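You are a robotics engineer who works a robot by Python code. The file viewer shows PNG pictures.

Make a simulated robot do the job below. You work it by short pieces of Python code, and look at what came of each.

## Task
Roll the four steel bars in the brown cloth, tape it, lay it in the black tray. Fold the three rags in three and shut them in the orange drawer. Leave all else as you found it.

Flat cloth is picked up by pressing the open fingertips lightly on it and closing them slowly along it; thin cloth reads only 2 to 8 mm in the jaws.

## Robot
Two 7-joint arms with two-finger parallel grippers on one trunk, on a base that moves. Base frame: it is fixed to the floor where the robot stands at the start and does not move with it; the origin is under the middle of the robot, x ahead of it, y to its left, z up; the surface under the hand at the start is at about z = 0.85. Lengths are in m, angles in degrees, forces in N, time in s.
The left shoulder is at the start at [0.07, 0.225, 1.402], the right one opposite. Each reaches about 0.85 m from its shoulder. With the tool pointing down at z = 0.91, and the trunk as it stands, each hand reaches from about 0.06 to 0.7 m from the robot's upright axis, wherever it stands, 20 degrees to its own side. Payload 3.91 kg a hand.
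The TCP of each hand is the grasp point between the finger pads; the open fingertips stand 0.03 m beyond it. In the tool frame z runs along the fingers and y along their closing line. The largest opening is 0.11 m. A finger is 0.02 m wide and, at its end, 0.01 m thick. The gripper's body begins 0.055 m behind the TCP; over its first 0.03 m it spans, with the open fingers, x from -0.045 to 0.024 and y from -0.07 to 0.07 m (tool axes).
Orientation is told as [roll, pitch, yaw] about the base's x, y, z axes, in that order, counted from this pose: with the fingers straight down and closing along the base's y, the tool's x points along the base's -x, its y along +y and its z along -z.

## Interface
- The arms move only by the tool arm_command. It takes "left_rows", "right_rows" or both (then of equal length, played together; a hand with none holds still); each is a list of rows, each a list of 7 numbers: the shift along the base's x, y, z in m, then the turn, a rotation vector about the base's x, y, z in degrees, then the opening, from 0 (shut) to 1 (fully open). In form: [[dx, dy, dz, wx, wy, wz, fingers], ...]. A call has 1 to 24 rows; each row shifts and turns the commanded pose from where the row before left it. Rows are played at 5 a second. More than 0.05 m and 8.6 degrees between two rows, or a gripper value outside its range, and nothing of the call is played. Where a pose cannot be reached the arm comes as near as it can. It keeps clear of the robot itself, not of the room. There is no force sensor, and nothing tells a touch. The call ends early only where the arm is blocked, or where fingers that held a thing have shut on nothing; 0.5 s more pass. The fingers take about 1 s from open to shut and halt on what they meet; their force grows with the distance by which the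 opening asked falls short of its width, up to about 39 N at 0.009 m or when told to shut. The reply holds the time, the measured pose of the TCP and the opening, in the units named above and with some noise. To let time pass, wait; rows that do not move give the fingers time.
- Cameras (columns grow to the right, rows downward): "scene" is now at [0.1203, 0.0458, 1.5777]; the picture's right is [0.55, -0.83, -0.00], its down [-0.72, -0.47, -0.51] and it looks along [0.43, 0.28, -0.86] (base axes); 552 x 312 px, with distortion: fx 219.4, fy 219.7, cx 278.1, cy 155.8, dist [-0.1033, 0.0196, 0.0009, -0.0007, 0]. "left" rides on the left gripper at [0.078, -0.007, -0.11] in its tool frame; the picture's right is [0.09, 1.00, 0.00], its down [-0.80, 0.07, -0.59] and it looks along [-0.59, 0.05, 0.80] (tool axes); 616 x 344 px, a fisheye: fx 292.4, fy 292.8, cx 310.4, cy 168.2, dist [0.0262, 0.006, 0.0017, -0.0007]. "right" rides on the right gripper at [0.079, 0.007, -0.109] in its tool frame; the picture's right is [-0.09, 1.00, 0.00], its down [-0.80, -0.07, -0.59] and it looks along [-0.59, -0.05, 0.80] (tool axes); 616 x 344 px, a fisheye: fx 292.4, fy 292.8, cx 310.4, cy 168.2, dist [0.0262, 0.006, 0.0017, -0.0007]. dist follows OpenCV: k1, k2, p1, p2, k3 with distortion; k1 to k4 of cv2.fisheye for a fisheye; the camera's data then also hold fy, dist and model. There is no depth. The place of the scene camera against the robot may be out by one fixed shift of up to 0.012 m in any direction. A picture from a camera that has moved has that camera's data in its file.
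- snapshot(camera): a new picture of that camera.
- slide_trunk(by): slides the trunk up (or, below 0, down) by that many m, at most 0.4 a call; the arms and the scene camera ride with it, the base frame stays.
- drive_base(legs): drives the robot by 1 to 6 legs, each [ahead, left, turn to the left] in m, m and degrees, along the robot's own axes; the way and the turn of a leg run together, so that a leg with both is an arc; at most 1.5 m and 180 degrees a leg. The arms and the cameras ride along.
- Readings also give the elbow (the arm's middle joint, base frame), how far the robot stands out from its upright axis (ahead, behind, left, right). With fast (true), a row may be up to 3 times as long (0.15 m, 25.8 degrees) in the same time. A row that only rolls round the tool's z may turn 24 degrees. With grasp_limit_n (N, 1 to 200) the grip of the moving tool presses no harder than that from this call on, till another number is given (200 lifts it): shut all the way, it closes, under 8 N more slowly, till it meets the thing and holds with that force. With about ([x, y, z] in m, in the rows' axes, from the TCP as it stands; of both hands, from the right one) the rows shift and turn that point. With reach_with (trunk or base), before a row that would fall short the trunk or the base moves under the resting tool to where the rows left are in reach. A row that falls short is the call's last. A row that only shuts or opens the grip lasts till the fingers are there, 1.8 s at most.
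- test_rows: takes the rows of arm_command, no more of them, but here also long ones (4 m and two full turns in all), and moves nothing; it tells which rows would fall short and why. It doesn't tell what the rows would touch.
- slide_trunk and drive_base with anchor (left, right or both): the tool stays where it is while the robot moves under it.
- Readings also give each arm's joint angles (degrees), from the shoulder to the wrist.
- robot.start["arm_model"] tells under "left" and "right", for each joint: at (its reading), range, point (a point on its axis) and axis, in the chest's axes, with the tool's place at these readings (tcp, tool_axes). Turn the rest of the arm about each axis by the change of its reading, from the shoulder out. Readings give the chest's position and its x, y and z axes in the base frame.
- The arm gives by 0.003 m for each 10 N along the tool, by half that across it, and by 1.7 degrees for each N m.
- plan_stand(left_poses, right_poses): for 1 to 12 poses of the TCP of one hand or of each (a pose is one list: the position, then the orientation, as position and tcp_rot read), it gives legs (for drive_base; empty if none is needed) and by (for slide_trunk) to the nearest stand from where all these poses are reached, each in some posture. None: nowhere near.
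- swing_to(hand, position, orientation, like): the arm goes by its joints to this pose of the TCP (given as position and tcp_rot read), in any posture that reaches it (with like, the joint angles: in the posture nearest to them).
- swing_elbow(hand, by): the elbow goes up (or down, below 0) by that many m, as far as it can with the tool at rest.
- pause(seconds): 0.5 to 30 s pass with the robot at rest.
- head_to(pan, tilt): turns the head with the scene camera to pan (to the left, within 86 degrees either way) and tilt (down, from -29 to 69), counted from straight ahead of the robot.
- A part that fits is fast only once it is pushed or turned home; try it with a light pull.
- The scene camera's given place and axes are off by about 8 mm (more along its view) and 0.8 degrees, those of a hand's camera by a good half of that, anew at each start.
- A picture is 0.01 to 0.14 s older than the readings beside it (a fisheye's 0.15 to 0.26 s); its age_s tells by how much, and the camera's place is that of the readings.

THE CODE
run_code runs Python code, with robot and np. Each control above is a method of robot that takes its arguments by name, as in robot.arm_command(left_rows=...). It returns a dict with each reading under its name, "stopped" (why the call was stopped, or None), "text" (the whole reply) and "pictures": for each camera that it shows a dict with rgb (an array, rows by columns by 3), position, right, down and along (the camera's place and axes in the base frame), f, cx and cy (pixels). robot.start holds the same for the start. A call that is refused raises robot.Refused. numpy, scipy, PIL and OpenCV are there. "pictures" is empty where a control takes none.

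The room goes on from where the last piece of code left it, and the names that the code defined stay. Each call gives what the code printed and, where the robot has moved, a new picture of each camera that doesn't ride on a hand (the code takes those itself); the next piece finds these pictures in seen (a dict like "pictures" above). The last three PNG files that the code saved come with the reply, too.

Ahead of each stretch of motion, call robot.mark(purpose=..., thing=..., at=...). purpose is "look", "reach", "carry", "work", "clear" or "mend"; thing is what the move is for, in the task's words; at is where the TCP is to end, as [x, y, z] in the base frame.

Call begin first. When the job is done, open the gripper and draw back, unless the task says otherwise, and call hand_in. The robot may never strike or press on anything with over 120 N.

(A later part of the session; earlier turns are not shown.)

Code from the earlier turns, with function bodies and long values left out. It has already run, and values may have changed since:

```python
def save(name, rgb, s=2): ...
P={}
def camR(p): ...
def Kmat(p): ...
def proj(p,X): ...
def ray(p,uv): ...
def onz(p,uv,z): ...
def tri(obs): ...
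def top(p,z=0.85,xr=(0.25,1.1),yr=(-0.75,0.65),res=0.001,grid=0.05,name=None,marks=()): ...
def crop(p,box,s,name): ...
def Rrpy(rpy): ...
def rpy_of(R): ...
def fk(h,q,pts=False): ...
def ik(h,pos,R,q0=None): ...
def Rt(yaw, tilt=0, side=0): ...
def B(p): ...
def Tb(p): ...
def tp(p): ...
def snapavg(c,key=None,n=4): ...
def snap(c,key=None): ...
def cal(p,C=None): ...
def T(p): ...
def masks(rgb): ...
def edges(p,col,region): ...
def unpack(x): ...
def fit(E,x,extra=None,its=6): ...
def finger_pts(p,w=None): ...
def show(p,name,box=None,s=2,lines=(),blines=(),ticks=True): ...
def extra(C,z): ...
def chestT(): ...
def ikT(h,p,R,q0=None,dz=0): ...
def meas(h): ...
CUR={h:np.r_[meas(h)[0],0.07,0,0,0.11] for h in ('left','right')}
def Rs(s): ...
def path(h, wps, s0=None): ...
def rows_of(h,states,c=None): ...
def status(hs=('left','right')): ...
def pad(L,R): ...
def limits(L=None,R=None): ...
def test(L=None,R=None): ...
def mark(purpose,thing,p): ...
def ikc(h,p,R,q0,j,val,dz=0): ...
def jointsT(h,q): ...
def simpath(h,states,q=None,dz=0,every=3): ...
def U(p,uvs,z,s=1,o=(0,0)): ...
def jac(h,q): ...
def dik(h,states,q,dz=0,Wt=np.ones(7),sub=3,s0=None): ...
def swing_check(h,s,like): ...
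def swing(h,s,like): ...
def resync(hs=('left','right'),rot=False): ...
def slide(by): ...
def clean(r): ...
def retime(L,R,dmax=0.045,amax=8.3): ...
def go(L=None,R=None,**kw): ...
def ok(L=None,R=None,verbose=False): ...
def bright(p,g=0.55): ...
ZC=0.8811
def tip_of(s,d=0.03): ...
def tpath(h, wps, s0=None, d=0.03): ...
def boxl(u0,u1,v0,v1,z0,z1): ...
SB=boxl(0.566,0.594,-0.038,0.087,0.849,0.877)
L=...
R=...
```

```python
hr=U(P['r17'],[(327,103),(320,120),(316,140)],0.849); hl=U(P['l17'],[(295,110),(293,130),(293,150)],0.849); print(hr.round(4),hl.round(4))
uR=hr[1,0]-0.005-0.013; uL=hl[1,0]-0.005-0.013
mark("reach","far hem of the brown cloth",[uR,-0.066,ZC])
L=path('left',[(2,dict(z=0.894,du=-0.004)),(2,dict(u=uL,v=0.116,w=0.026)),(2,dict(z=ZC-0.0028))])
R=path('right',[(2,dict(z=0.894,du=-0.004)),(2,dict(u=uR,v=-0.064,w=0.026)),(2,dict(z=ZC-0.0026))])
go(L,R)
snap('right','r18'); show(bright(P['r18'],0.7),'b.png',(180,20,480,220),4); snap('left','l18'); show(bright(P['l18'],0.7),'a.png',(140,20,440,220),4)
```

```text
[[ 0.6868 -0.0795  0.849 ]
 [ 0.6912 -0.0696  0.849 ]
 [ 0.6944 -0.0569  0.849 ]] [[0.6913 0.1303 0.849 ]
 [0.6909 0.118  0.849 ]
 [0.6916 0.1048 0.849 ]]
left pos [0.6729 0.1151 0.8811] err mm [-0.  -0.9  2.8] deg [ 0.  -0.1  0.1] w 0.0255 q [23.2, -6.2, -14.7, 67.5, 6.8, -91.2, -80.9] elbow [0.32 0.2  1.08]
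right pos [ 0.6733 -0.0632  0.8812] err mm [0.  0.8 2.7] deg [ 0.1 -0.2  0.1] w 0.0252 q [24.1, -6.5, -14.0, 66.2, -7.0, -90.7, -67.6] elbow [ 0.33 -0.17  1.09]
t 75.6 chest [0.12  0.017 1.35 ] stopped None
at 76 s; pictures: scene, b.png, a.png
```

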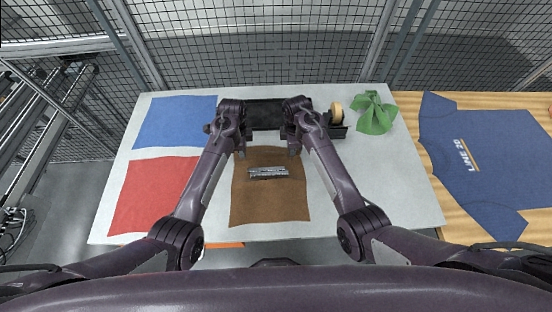

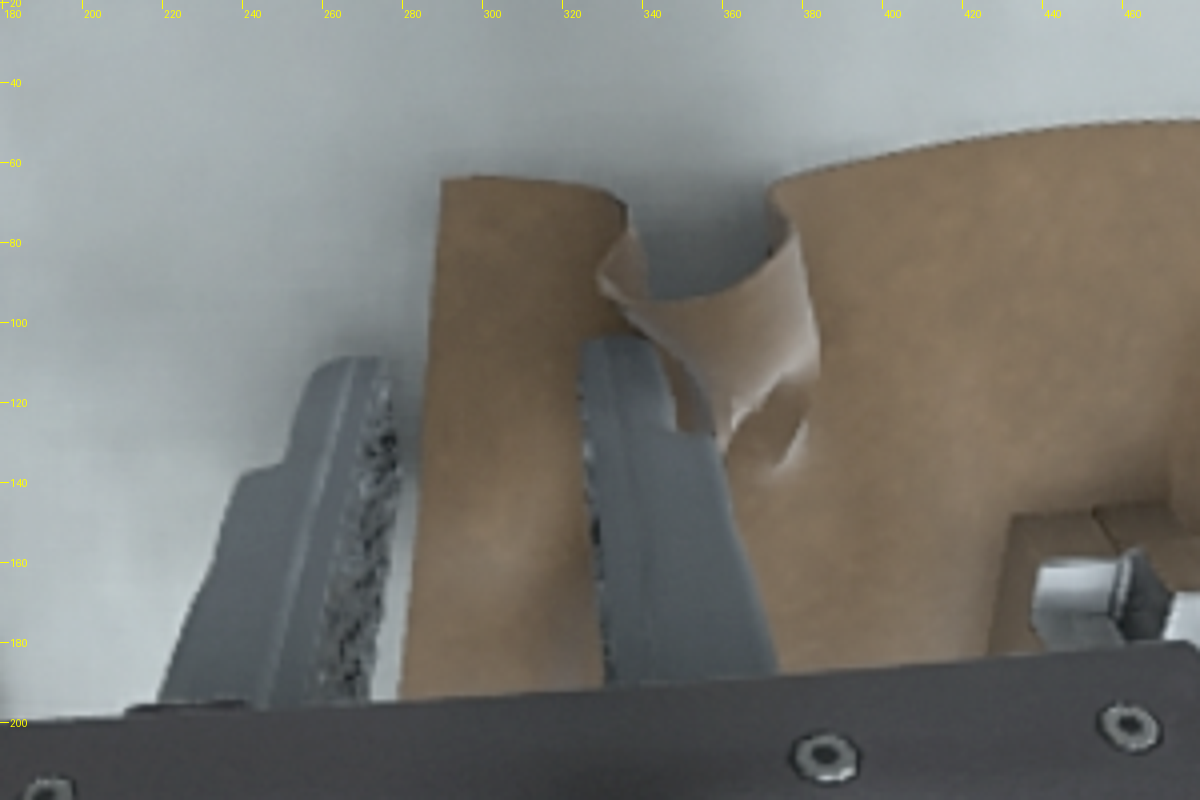

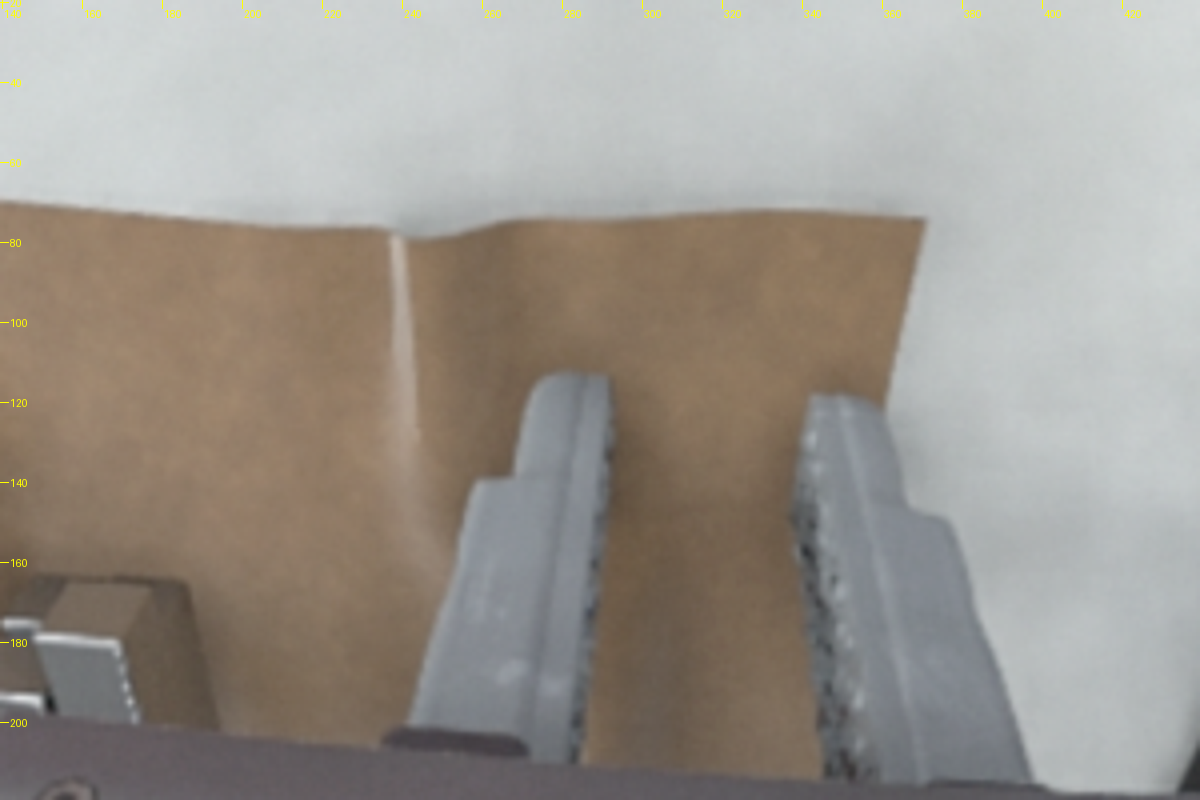

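```python
mark("work","far hem of the brown cloth",CUR['right'])
L=path('left',[(3,dict(w=0.013,du=-0.002)),(1,dict(w=0.0)),(2,{})])
R=path('right',[(3,dict(w=0.013,du=0.002)),(1,dict(w=0.0)),(2,{})])
go(L,R)
snap('right','r18'); show(bright(P['r18'],0.7),'b.png',(180,20,480,220),4); snap('left','l18'); show(bright(P['l18'],0.7),'a.png',(140,20,440,220),4)
```

```text
left pos [0.6712 0.1148 0.8812] err mm [ 0.3 -1.2  2.9] deg [-0.3 -0.   0.2] w 0.0019 q [22.9, -6.3, -14.4, 67.9, 6.7, -91.4, -80.9] elbow [0.32 0.2  1.08]
right pos [ 0.6757 -0.0632  0.8811] err mm [0.5 0.8 2.6] deg [0.1 0.1 0.2] w 0.0019 q [24.8, -6.7, -13.8, 65.2, -7.1, -90.7, -67.7] elbow [ 0.33 -0.17  1.09]
t 78.1 chest [0.12  0.017 1.35 ] stopped None
at 78 s; pictures: scene, b.png, a.png
```

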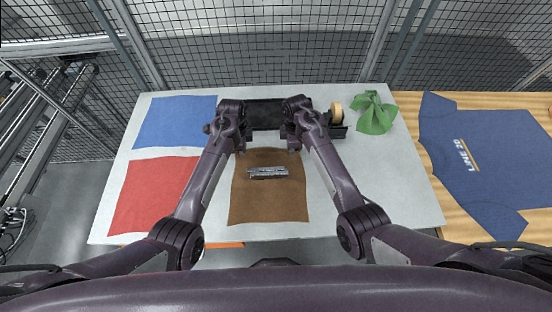

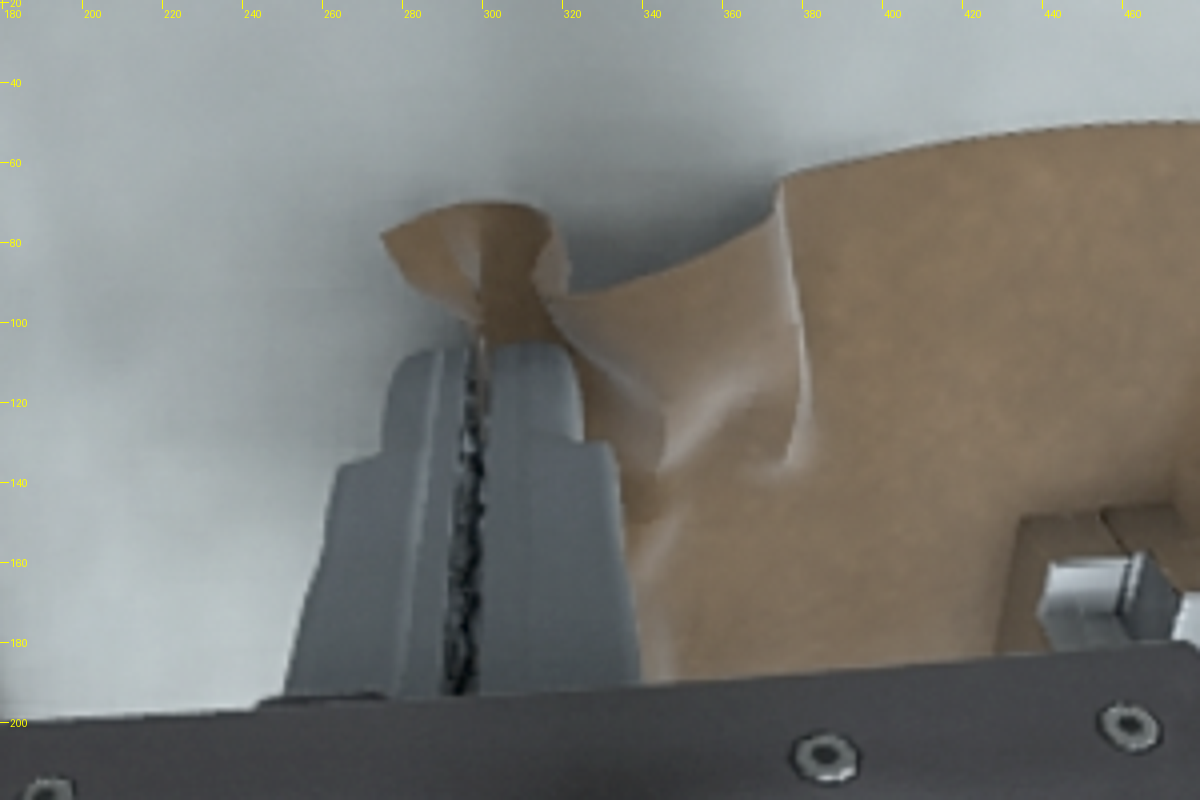

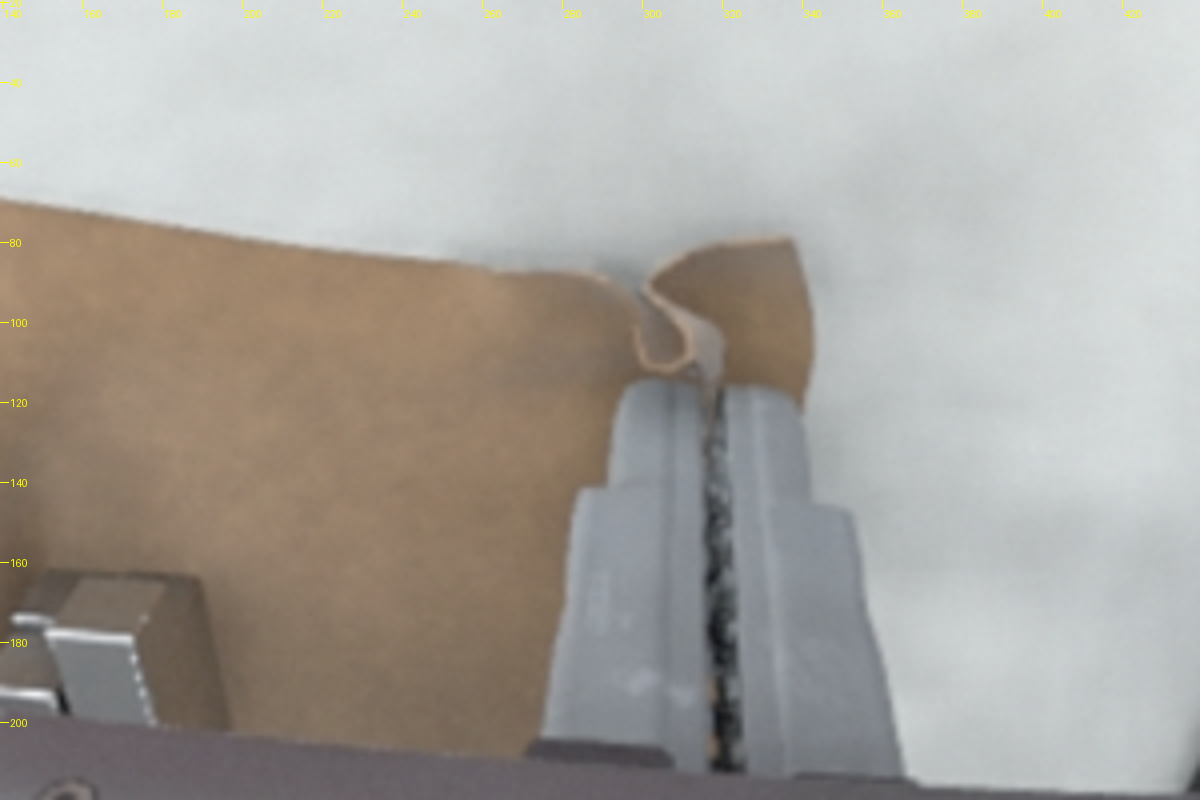

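```python
L=tpath('left',[(2,dict(u=0.662,z=0.880,tilt=4)),(3,dict(u=0.628,z=0.914,tilt=16)),(3,dict(u=0.588,z=0.921,tilt=30)),(3,dict(u=0.557,z=0.897,tilt=42)),(3,dict(u=0.550,z=0.868,tilt=45))])
R=tpath('right',[(2,dict(u=0.667,z=0.881,tilt=4)),(3,dict(u=0.631,z=0.918,tilt=16)),(3,dict(u=0.587,z=0.926,tilt=30)),(3,dict(u=0.551,z=0.898,tilt=42)),(3,dict(u=0.542,z=0.867,tilt=45))])
mark("work","brown cloth: fold the far end over the bars",R[-1])
go(L,R)
snap('right','r19'); show(bright(P['r19'],0.7),'b.png',(180,0,440,210),5,lines=SB); snap('left','l19'); show(bright(P['l19'],0.7),'a.png',(180,10,440,220),5,lines=SB)
show(bright(snapavg('scene','s19',3),0.7),'c.png',(200,110,340,250),7)
```

```text
left pos [0.5284 0.1151 0.8896] err mm [-0.4 -0.9  0.4] deg [-0.1  0.1  0.1] w 0.0019 q [3.0, 33.8, -66.3, 109.3, 47.5, -52.7, -62.8] elbow [0.21 0.39 1.09]
right pos [ 0.5209 -0.0635  0.8881] err mm [ 0.1  0.5 -0.1] deg [0.1 0.2 0.1] w 0.0019 q [28.9, 37.5, -97.1, 108.2, 50.8, -63.5, -41.7] elbow [ 0.31 -0.37  1.13]
t 81.4 chest [0.119 0.017 1.35 ] stopped None
at 84 s; pictures: scene, b.png, a.png, c.png
```

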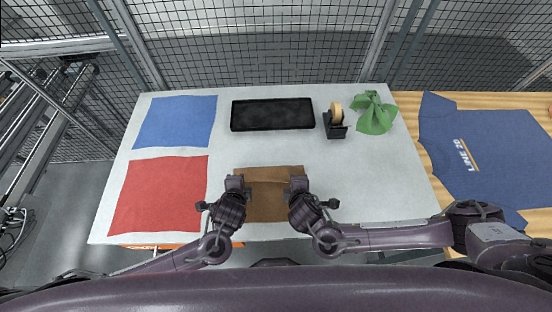

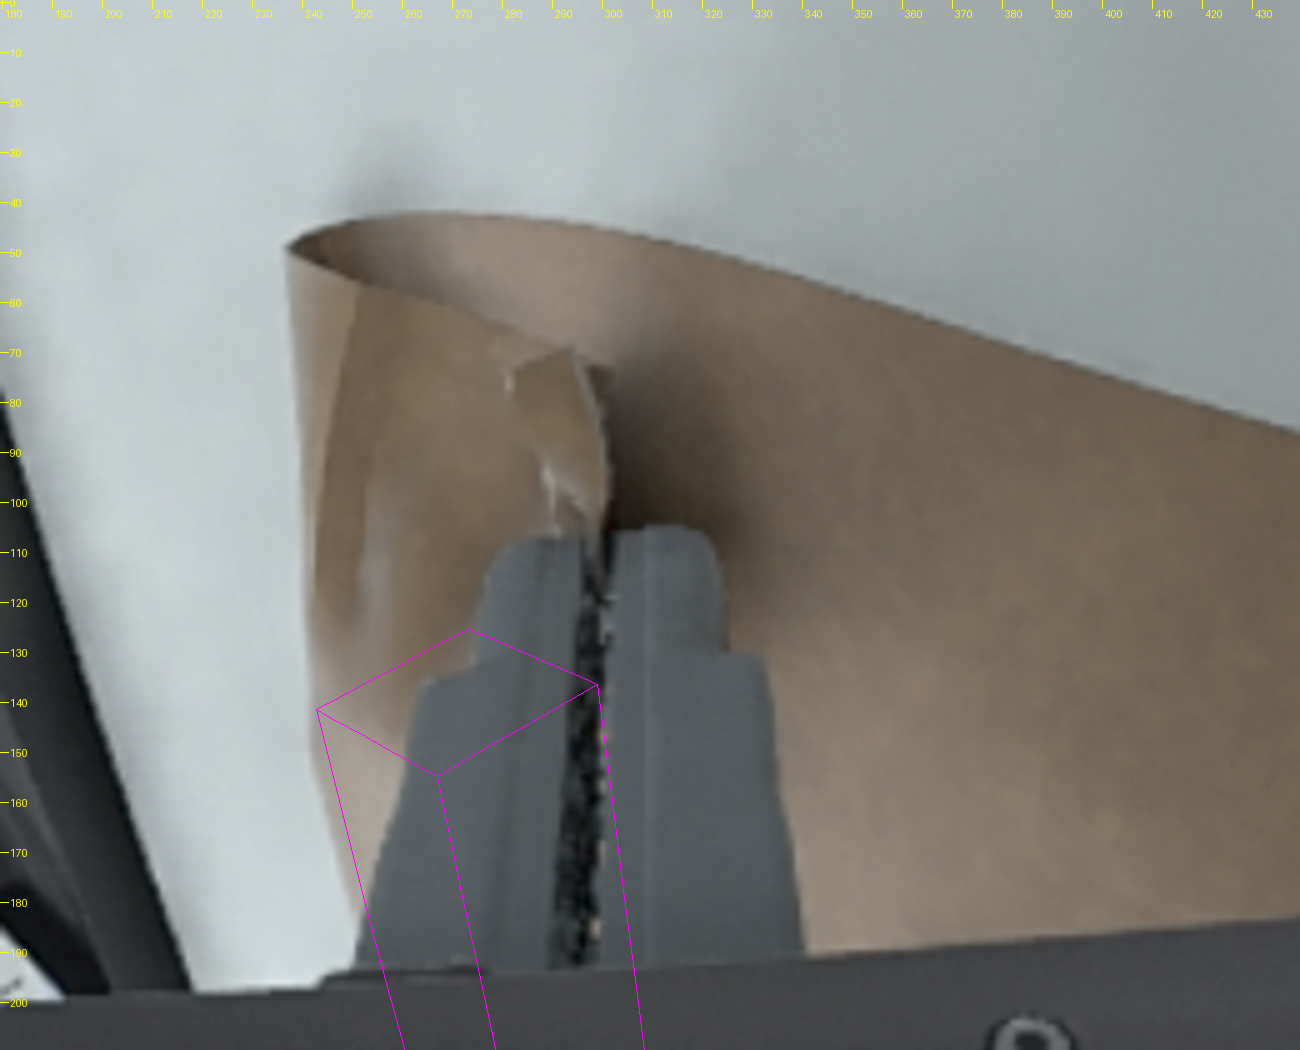

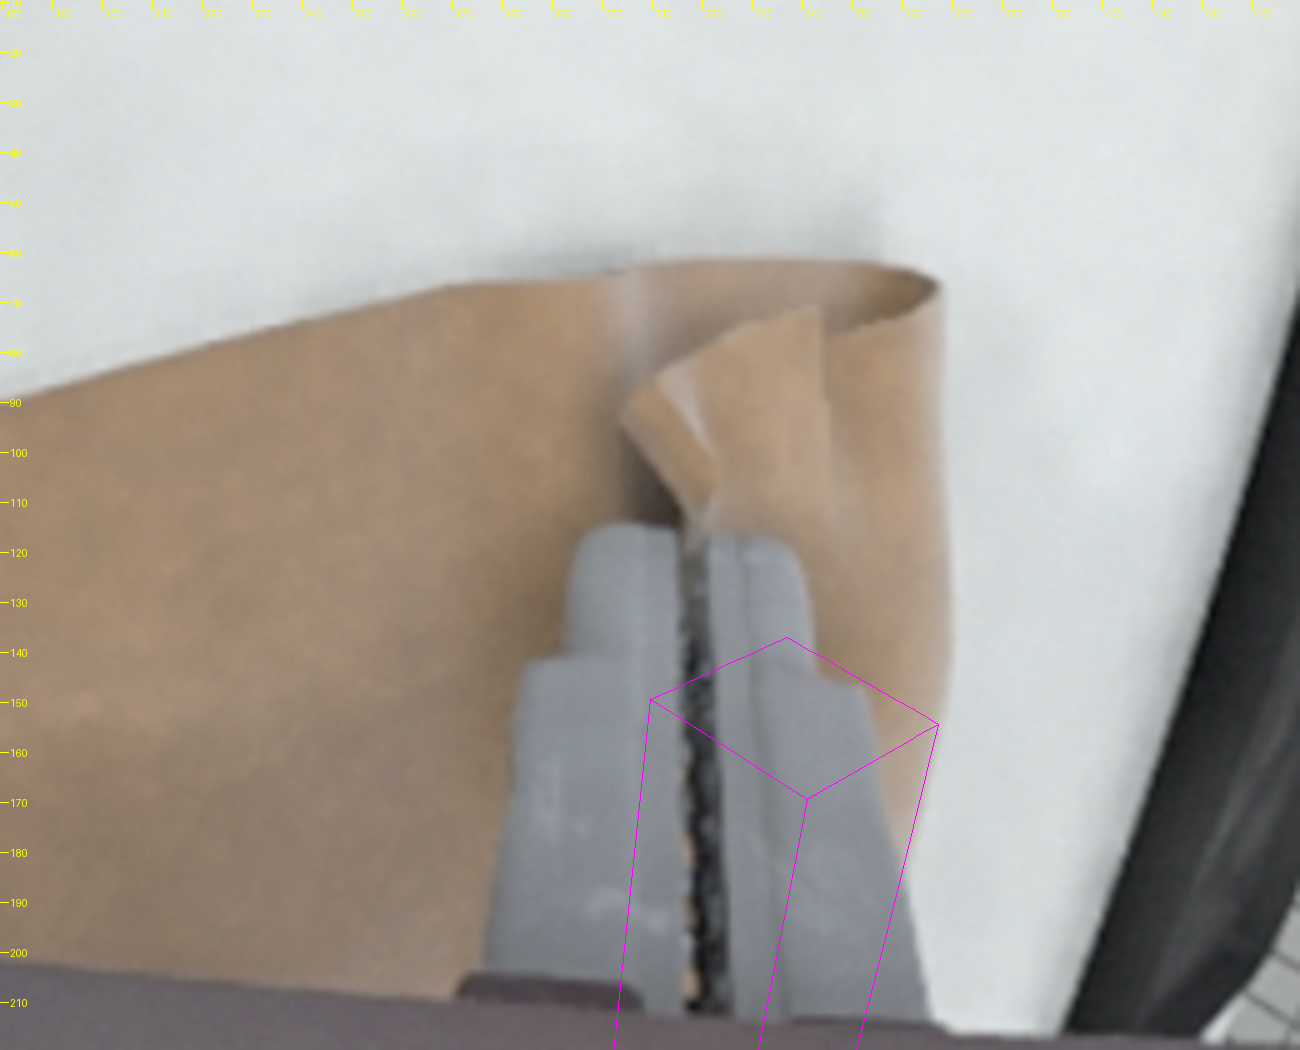

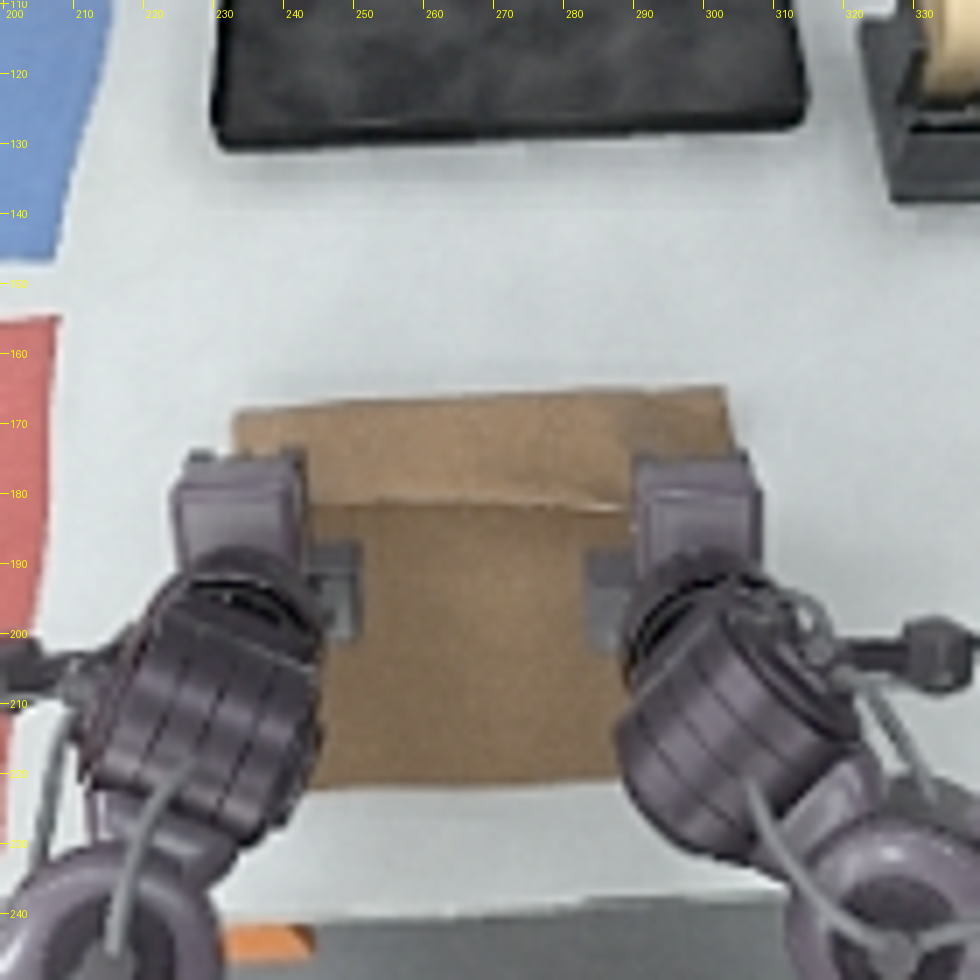

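```python
mark("clear","far end of the brown cloth",[0.44,-0.06,0.9])
go(path('left',[(1,dict(w=0.012))]),path('right',[(1,dict(w=0.012))]),quiet=True)
mark("reach","near hem of the brown cloth",[0.428,-0.062,0.9])
L=tpath('left',[(3,dict(u=0.515,z=0.872,w=0.016)),(8,dict(u=0.43,z=0.868,tilt=0,v=0.112,w=0.026))])
R=tpath('right',[(3,dict(u=0.505,z=0.872,w=0.016)),(8,dict(u=0.43,z=0.868,tilt=0,v=-0.066,w=0.026))])
go(L,R)
snap('right','r20'); show(bright(P['r20'],0.7),'b.png'); snap('left','l20'); show(bright(P['l20'],0.7),'a.png')
show(bright(snapavg('scene','s20',3),0.7),'c.png',(200,110,340,250),7)
```

```text
left pos [0.4294 0.1115 0.8989] err mm [-0.6 -0.5  0.9] deg [ 0.1 -0.1 -0.1] w 0.0255 q [-12.4, 15.7, -38.0, 116.9, 29.5, -98.4, -78.9] elbow [0.14 0.31 1.06]
right pos [ 0.4297 -0.0652  0.8984] err mm [-0.3  0.8  0.4] deg [-0.   0.1  0.1] w 0.0259 q [-14.2, 12.5, -34.3, 116.5, 14.4, -98.1, -68.0] elbow [ 0.13 -0.26  1.06]
t 88.1 chest [0.118 0.017 1.35 ] stopped None
at 88 s; pictures: scene, b.png, a.png, c.png
```

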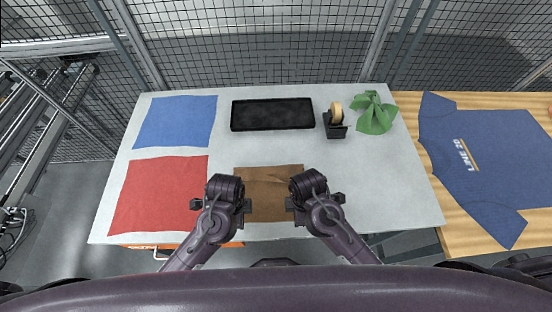

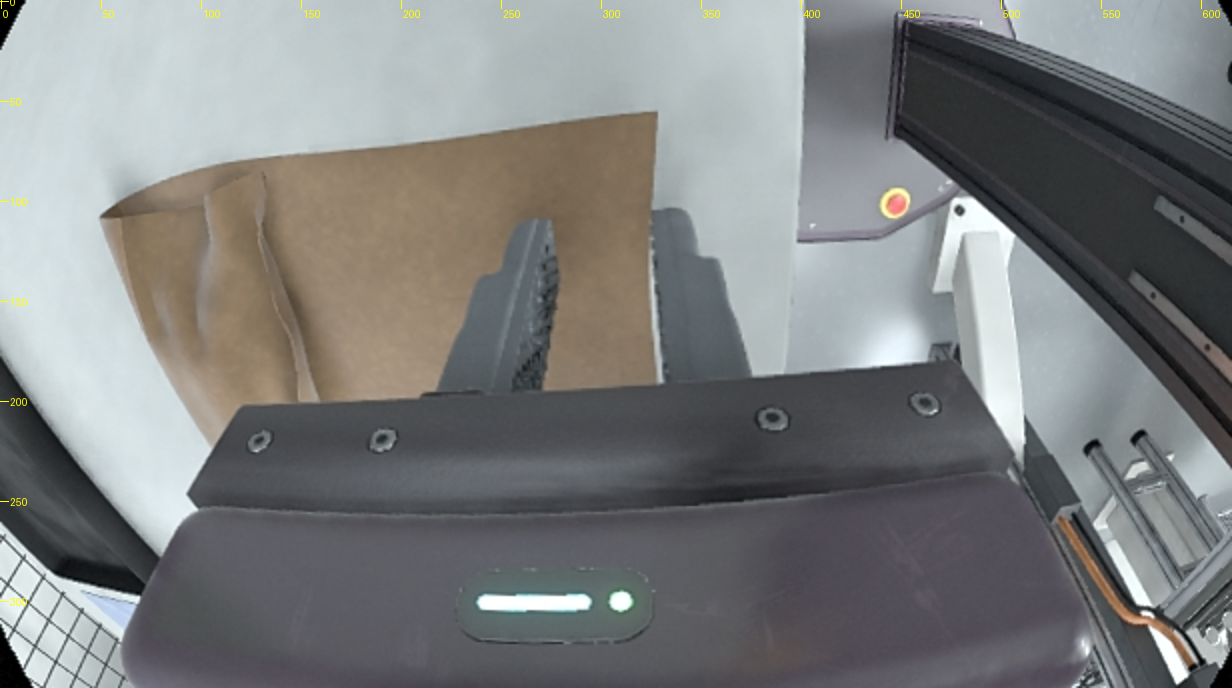

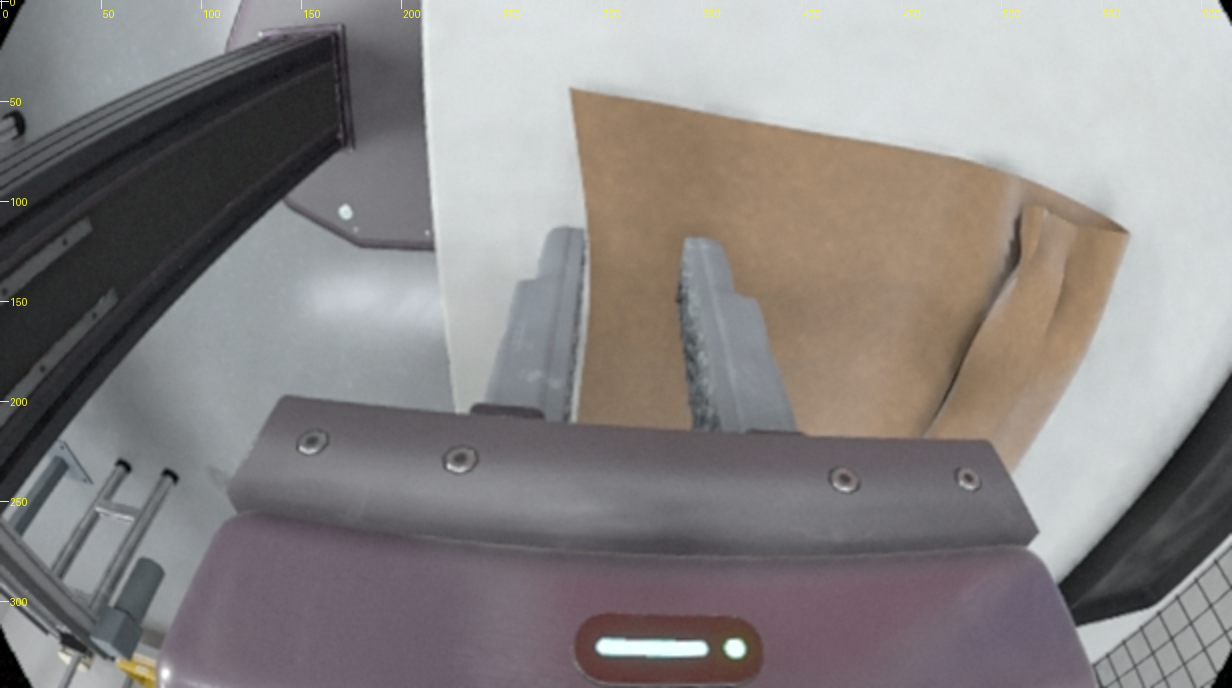

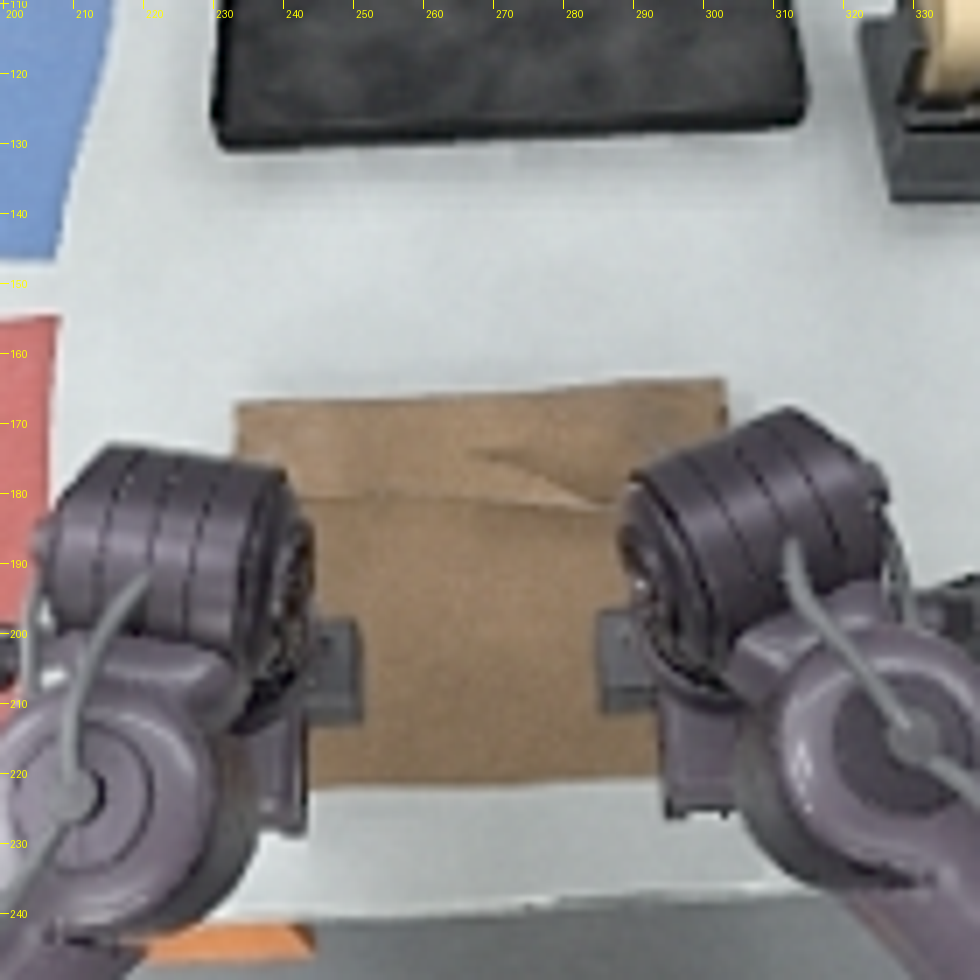

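```python
hr=U(P['r20'],[(655,150),(651,210),(651,260)],0.848,2); hl=U(P['l20'],[(579,150),(586,210),(589,270)],0.848,2); print(hr.round(4),hl.round(4))
uR=np.interp(-0.066,hr[:,1],hr[:,0])-0.002+0.013; uL=np.interp(0.112,hl[::-1,1],hl[::-1,0])-0.002+0.013
L=path('left',[(3,dict(u=uL,z=ZC-0.0030))]); R=path('right',[(3,dict(u=uR,z=ZC-0.0028))])
go(L,R)
mark("work","near hem of the brown cloth",CUR['right'])
L=path('left',[(3,dict(w=0.013,du=0.005)),(1,dict(w=0.0,du=0.004)),(2,dict(du=0.002))])
R=path('right',[(3,dict(w=0.013,du=0.005)),(1,dict(w=0.0,du=0.004)),(2,dict(du=0.002))])
go(L,R)
snap('right','r21'); show(bright(P['r21'],0.7),'b.png',(160,20,420,220),4); snap('left','l21'); show(bright(P['l21'],0.7),'a.png',(200,20,460,220),4)
```

```text
[[ 0.4123 -0.0851  0.848 ]
 [ 0.4146 -0.0661  0.848 ]
 [ 0.4157 -0.0488  0.848 ]] [[0.4114 0.1358 0.848 ]
 [0.4145 0.1172 0.848 ]
 [0.4166 0.0966 0.848 ]]
left pos [0.4257 0.111  0.881 ] err mm [-0.3 -1.   2.9] deg [ 0.1 -0.3 -0.1] w 0.0255 q [-14.0, 14.6, -37.2, 114.5, 29.3, -95.0, -79.9] elbow [0.13 0.31 1.06]
right pos [ 0.4257 -0.0653  0.881 ] err mm [0.  0.7 2.7] deg [ 0.1 -0.4 -0. ] w 0.0263 q [-15.4, 12.5, -34.2, 114.5, 14.3, -94.5, -68.1] elbow [ 0.12 -0.26  1.06]
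t 89.1 chest [0.117 0.017 1.35 ] stopped None
left pos [0.436  0.1113 0.8811] err mm [-1.  -0.7  3. ] deg [-0.2  0.  -0.1] w 0.0019 q [-13.1, 12.8, -35.6, 113.1, 28.6, -95.5, -81.2] elbow [0.13 0.3  1.06]
right pos [ 0.4365 -0.065   0.8811] err mm [-0.1  1.   2.8] deg [ 0.2 -0.2  0.1] w 0.0019 q [-14.3, 10.8, -32.8, 113.0, 13.7, -95.0, -69.4] elbow [ 0.13 -0.25  1.06]
t 92.3 chest [0.117 0.017 1.35 ] stopped None
at 92 s; pictures: scene, b.png, a.png
```

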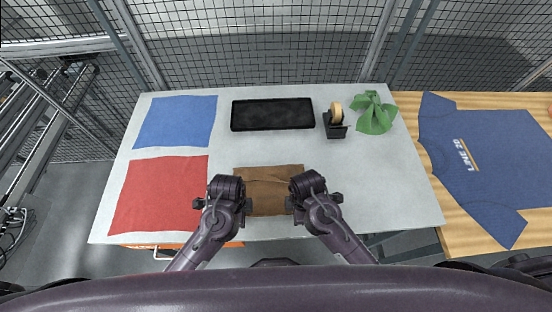

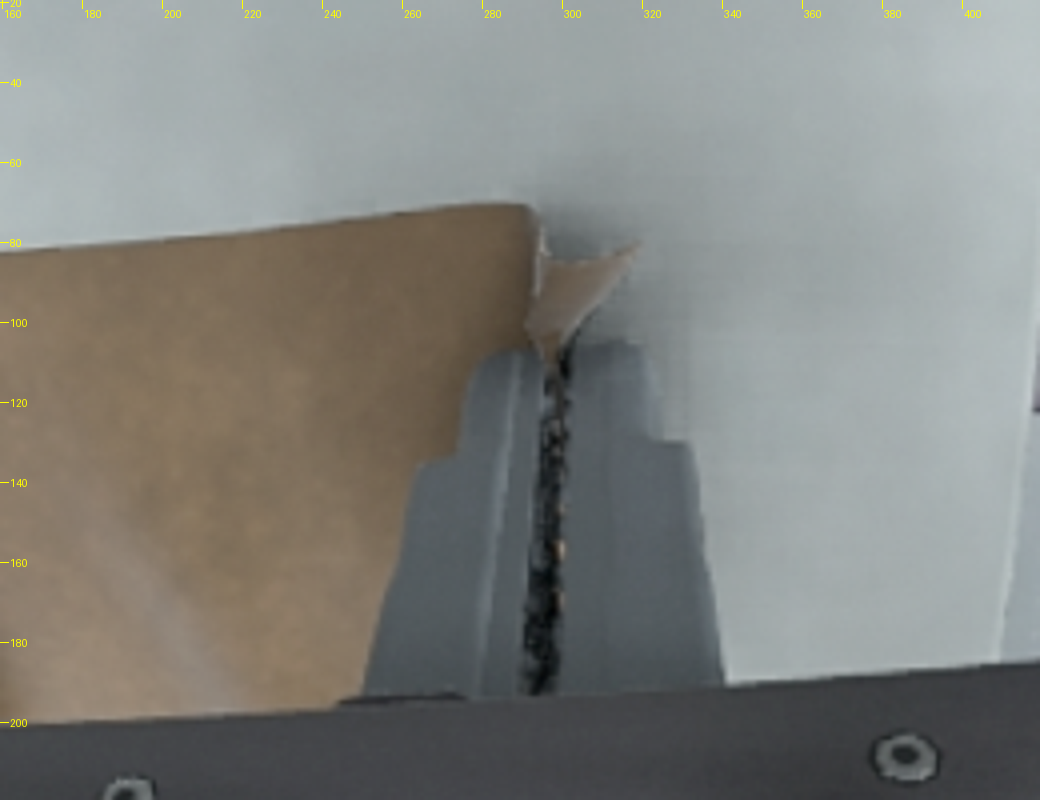

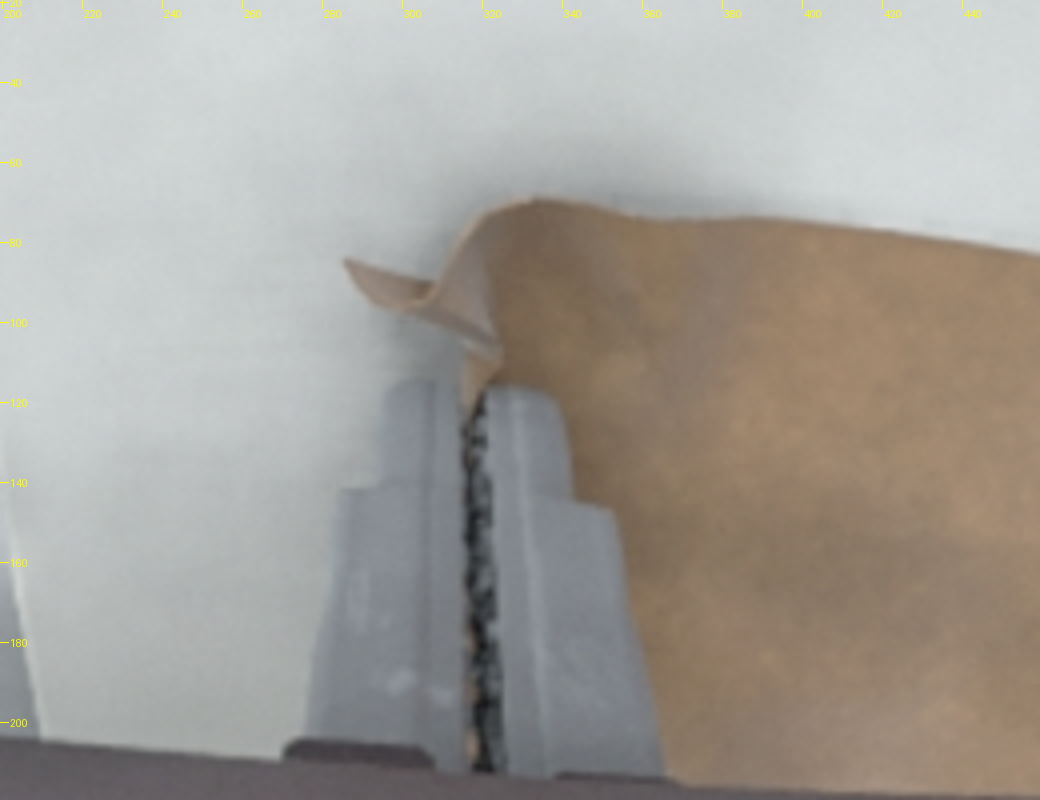

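```python
W=[(2,dict(u=0.446,z=0.893,tilt=4)),(3,dict(u=0.485,z=0.949,tilt=12)),(3,dict(u=0.555,z=0.975,tilt=12)),(3,dict(u=0.622,z=0.954,tilt=3)),(3,dict(u=0.654,z=0.905,tilt=-9)),(3,dict(u=0.652,z=0.860,tilt=-16))]
L=tpath('left',W); R=tpath('right',W)
print(ok(L,R))
mark("work","brown cloth: wind the long end over the bars",R[-1])
go(L,R)
snap('right','r22'); show(bright(P['r22'],0.7),'b.png',(220,10,500,220),4,lines=SB); snap('left','l22'); show(bright(P['l22'],0.7),'a.png',(130,10,410,220),4,lines=SB)
show(bright(snapavg('scene','s22',3),0.7),'c.png',(200,110,340,250),7)
```

```text
True
left pos [0.6602 0.1105 0.8893] err mm [-0.1 -1.5  0.5] deg [-0.2 -0.   0.1] w 0.0022 q [32.3, -9.4, -13.1, 53.9, 16.8, -103.1, -90.7] elbow [0.36 0.19 1.11]
right pos [ 0.6602 -0.0652  0.888 ] err mm [-0.1  0.8 -0.8] deg [0.1 0.1 0.2] w 0.0019 q [32.2, -10.3, -10.6, 53.7, 5.6, -102.5, -80.9] elbow [ 0.36 -0.15  1.11]
t 96.3 chest [0.122 0.017 1.35 ] stopped None
at 96 s; pictures: scene, b.png, a.png, c.png
```

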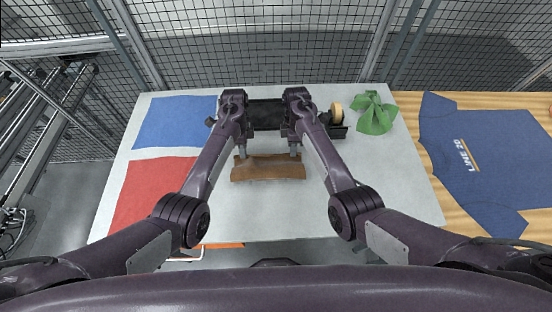

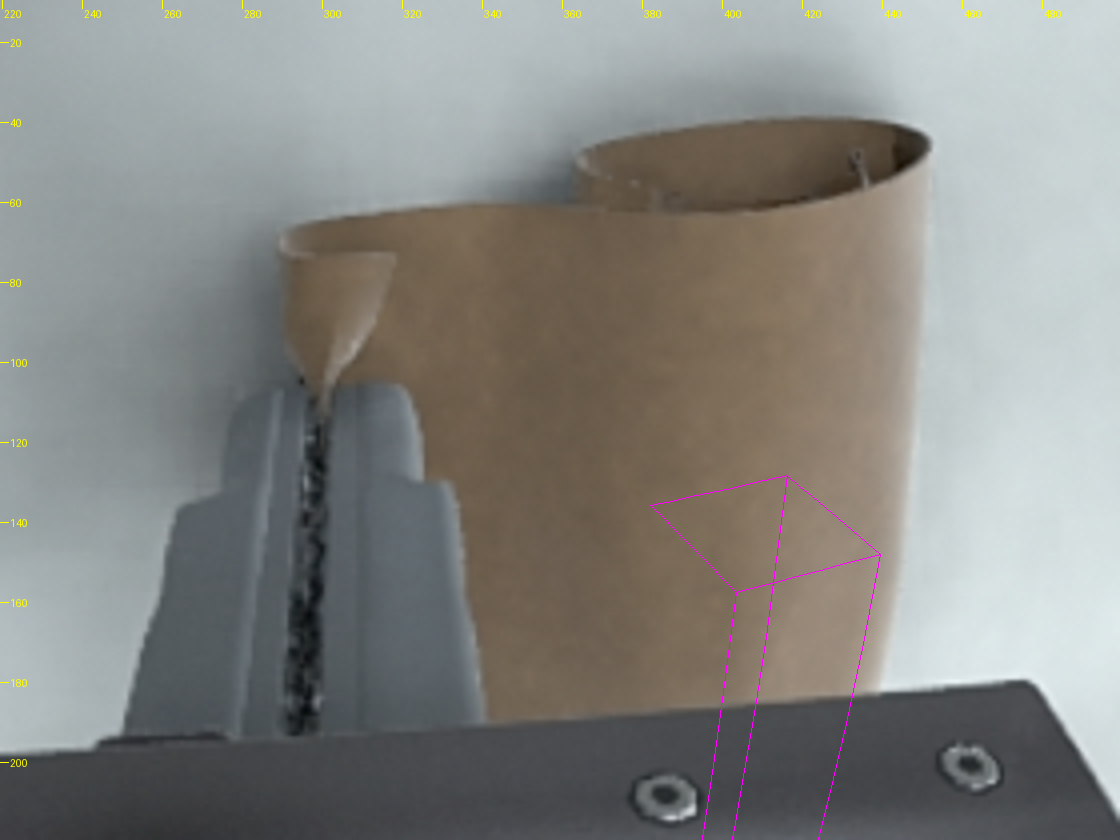

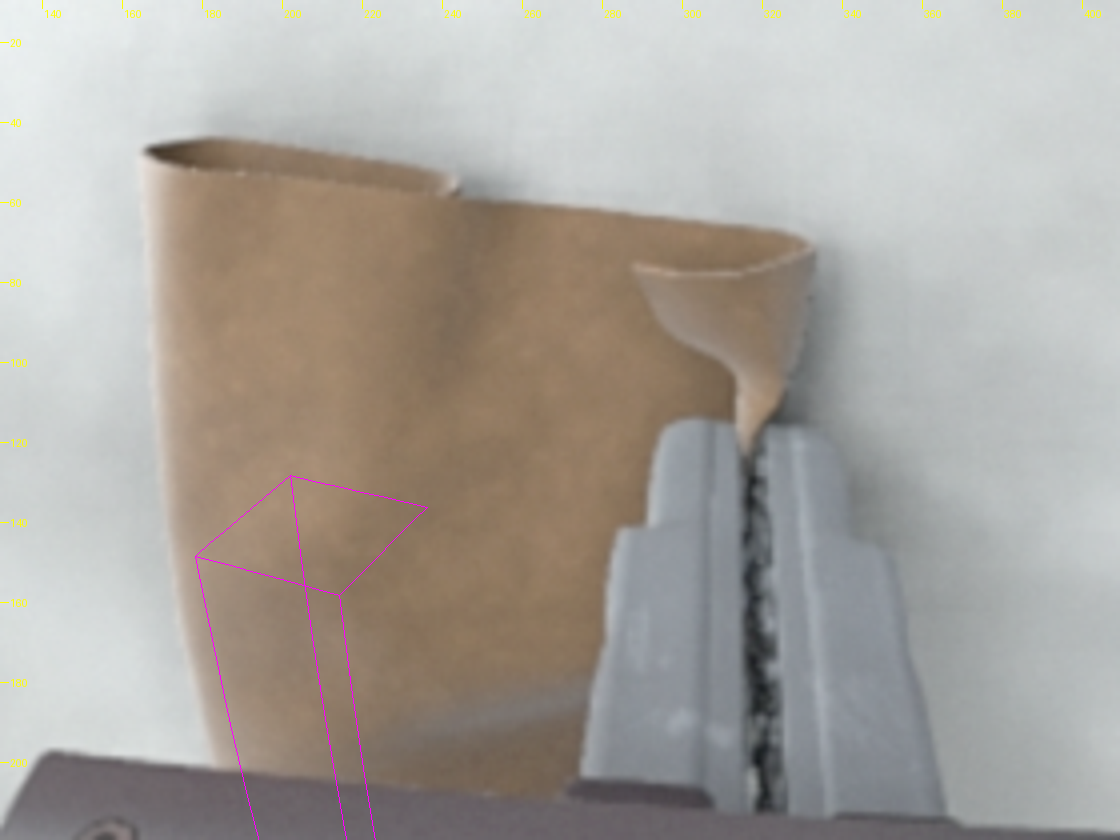

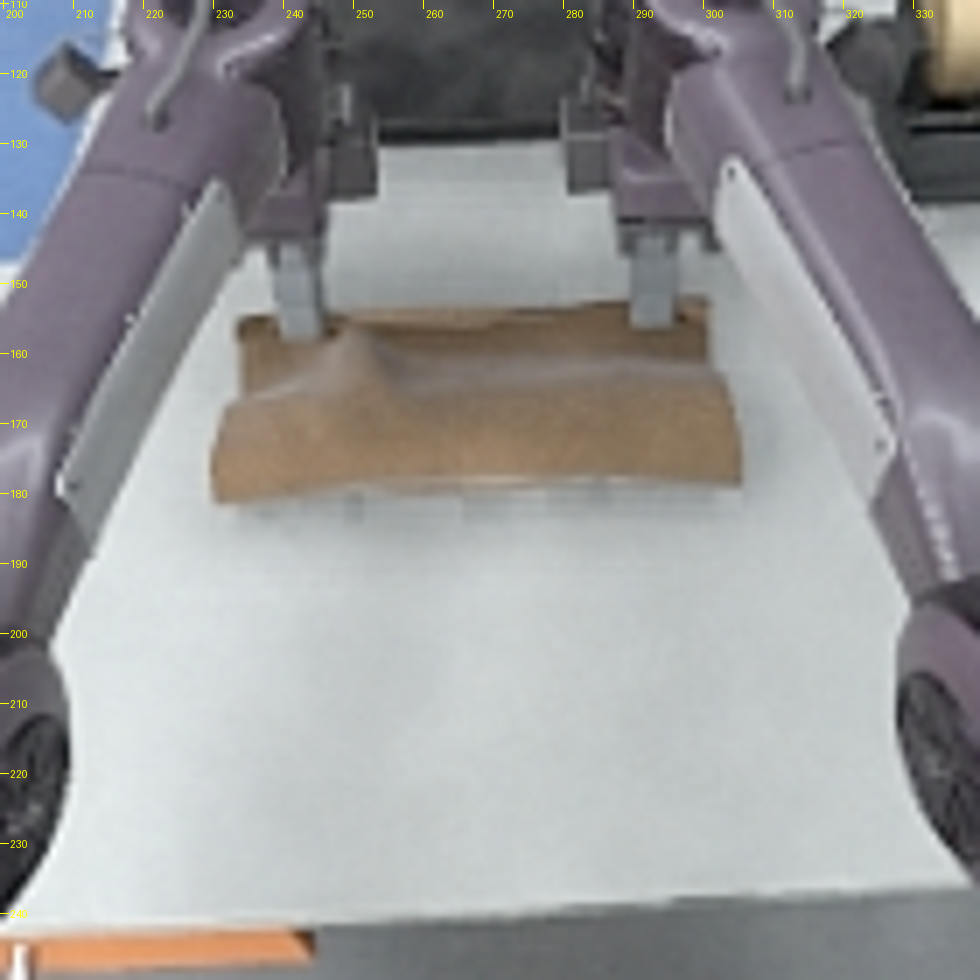

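```python
mark("clear","hem of the brown cloth",[0.68,-0.066,0.9])
go(path('left',[(1,dict(w=0.016))]),path('right',[(1,dict(w=0.016))]),quiet=True)
L=tpath('left',[(3,dict(u=0.68,z=0.859,tilt=-10)),(3,dict(u=0.68,z=0.895,tilt=-2,w=0.035)),(5,dict(u=0.585,v=0.045,z=0.915,tilt=0,w=0.075))])
R=tpath('right',[(3,dict(u=0.68,z=0.859,tilt=-10)),(3,dict(u=0.68,z=0.895,tilt=-2,w=0.035,v=-0.075)),(5,dict(u=0.60,v=-0.14,z=0.925,tilt=0,w=0.075))])
mark("reach","the roll",L[-1])
go(L,R)
snap('right','r23'); show(bright(P['r23'],0.7),'b.png',(120,10,500,220),3,lines=SB); snap('left','l23'); show(bright(P['l23'],0.7),'a.png',(130,0,510,220),3,lines=SB)
show(bright(snapavg('scene','s23',3),0.7),'c.png',(200,110,340,250),7)
```

```text
left pos [0.5838 0.0447 0.947 ] err mm [-1.2 -0.3  2. ] deg [-0.2 -0.   0.1] w 0.0751 q [15.6, -1.8, -35.6, 90.7, 28.4, -106.1, -82.6] elbow [0.28 0.22 1.07]
right pos [ 0.5989 -0.1404  0.955 ] err mm [-1.1 -0.4 -0. ] deg [-0.1  0.2  0.2] w 0.0755 q [9.3, 0.8, -12.6, 98.7, 8.6, -107.8, -85.9] elbow [ 0.25 -0.21  1.06]
t 100.7 chest [0.121 0.016 1.35 ] stopped None
at 101 s; pictures: scene, b.png, a.png, c.png
```

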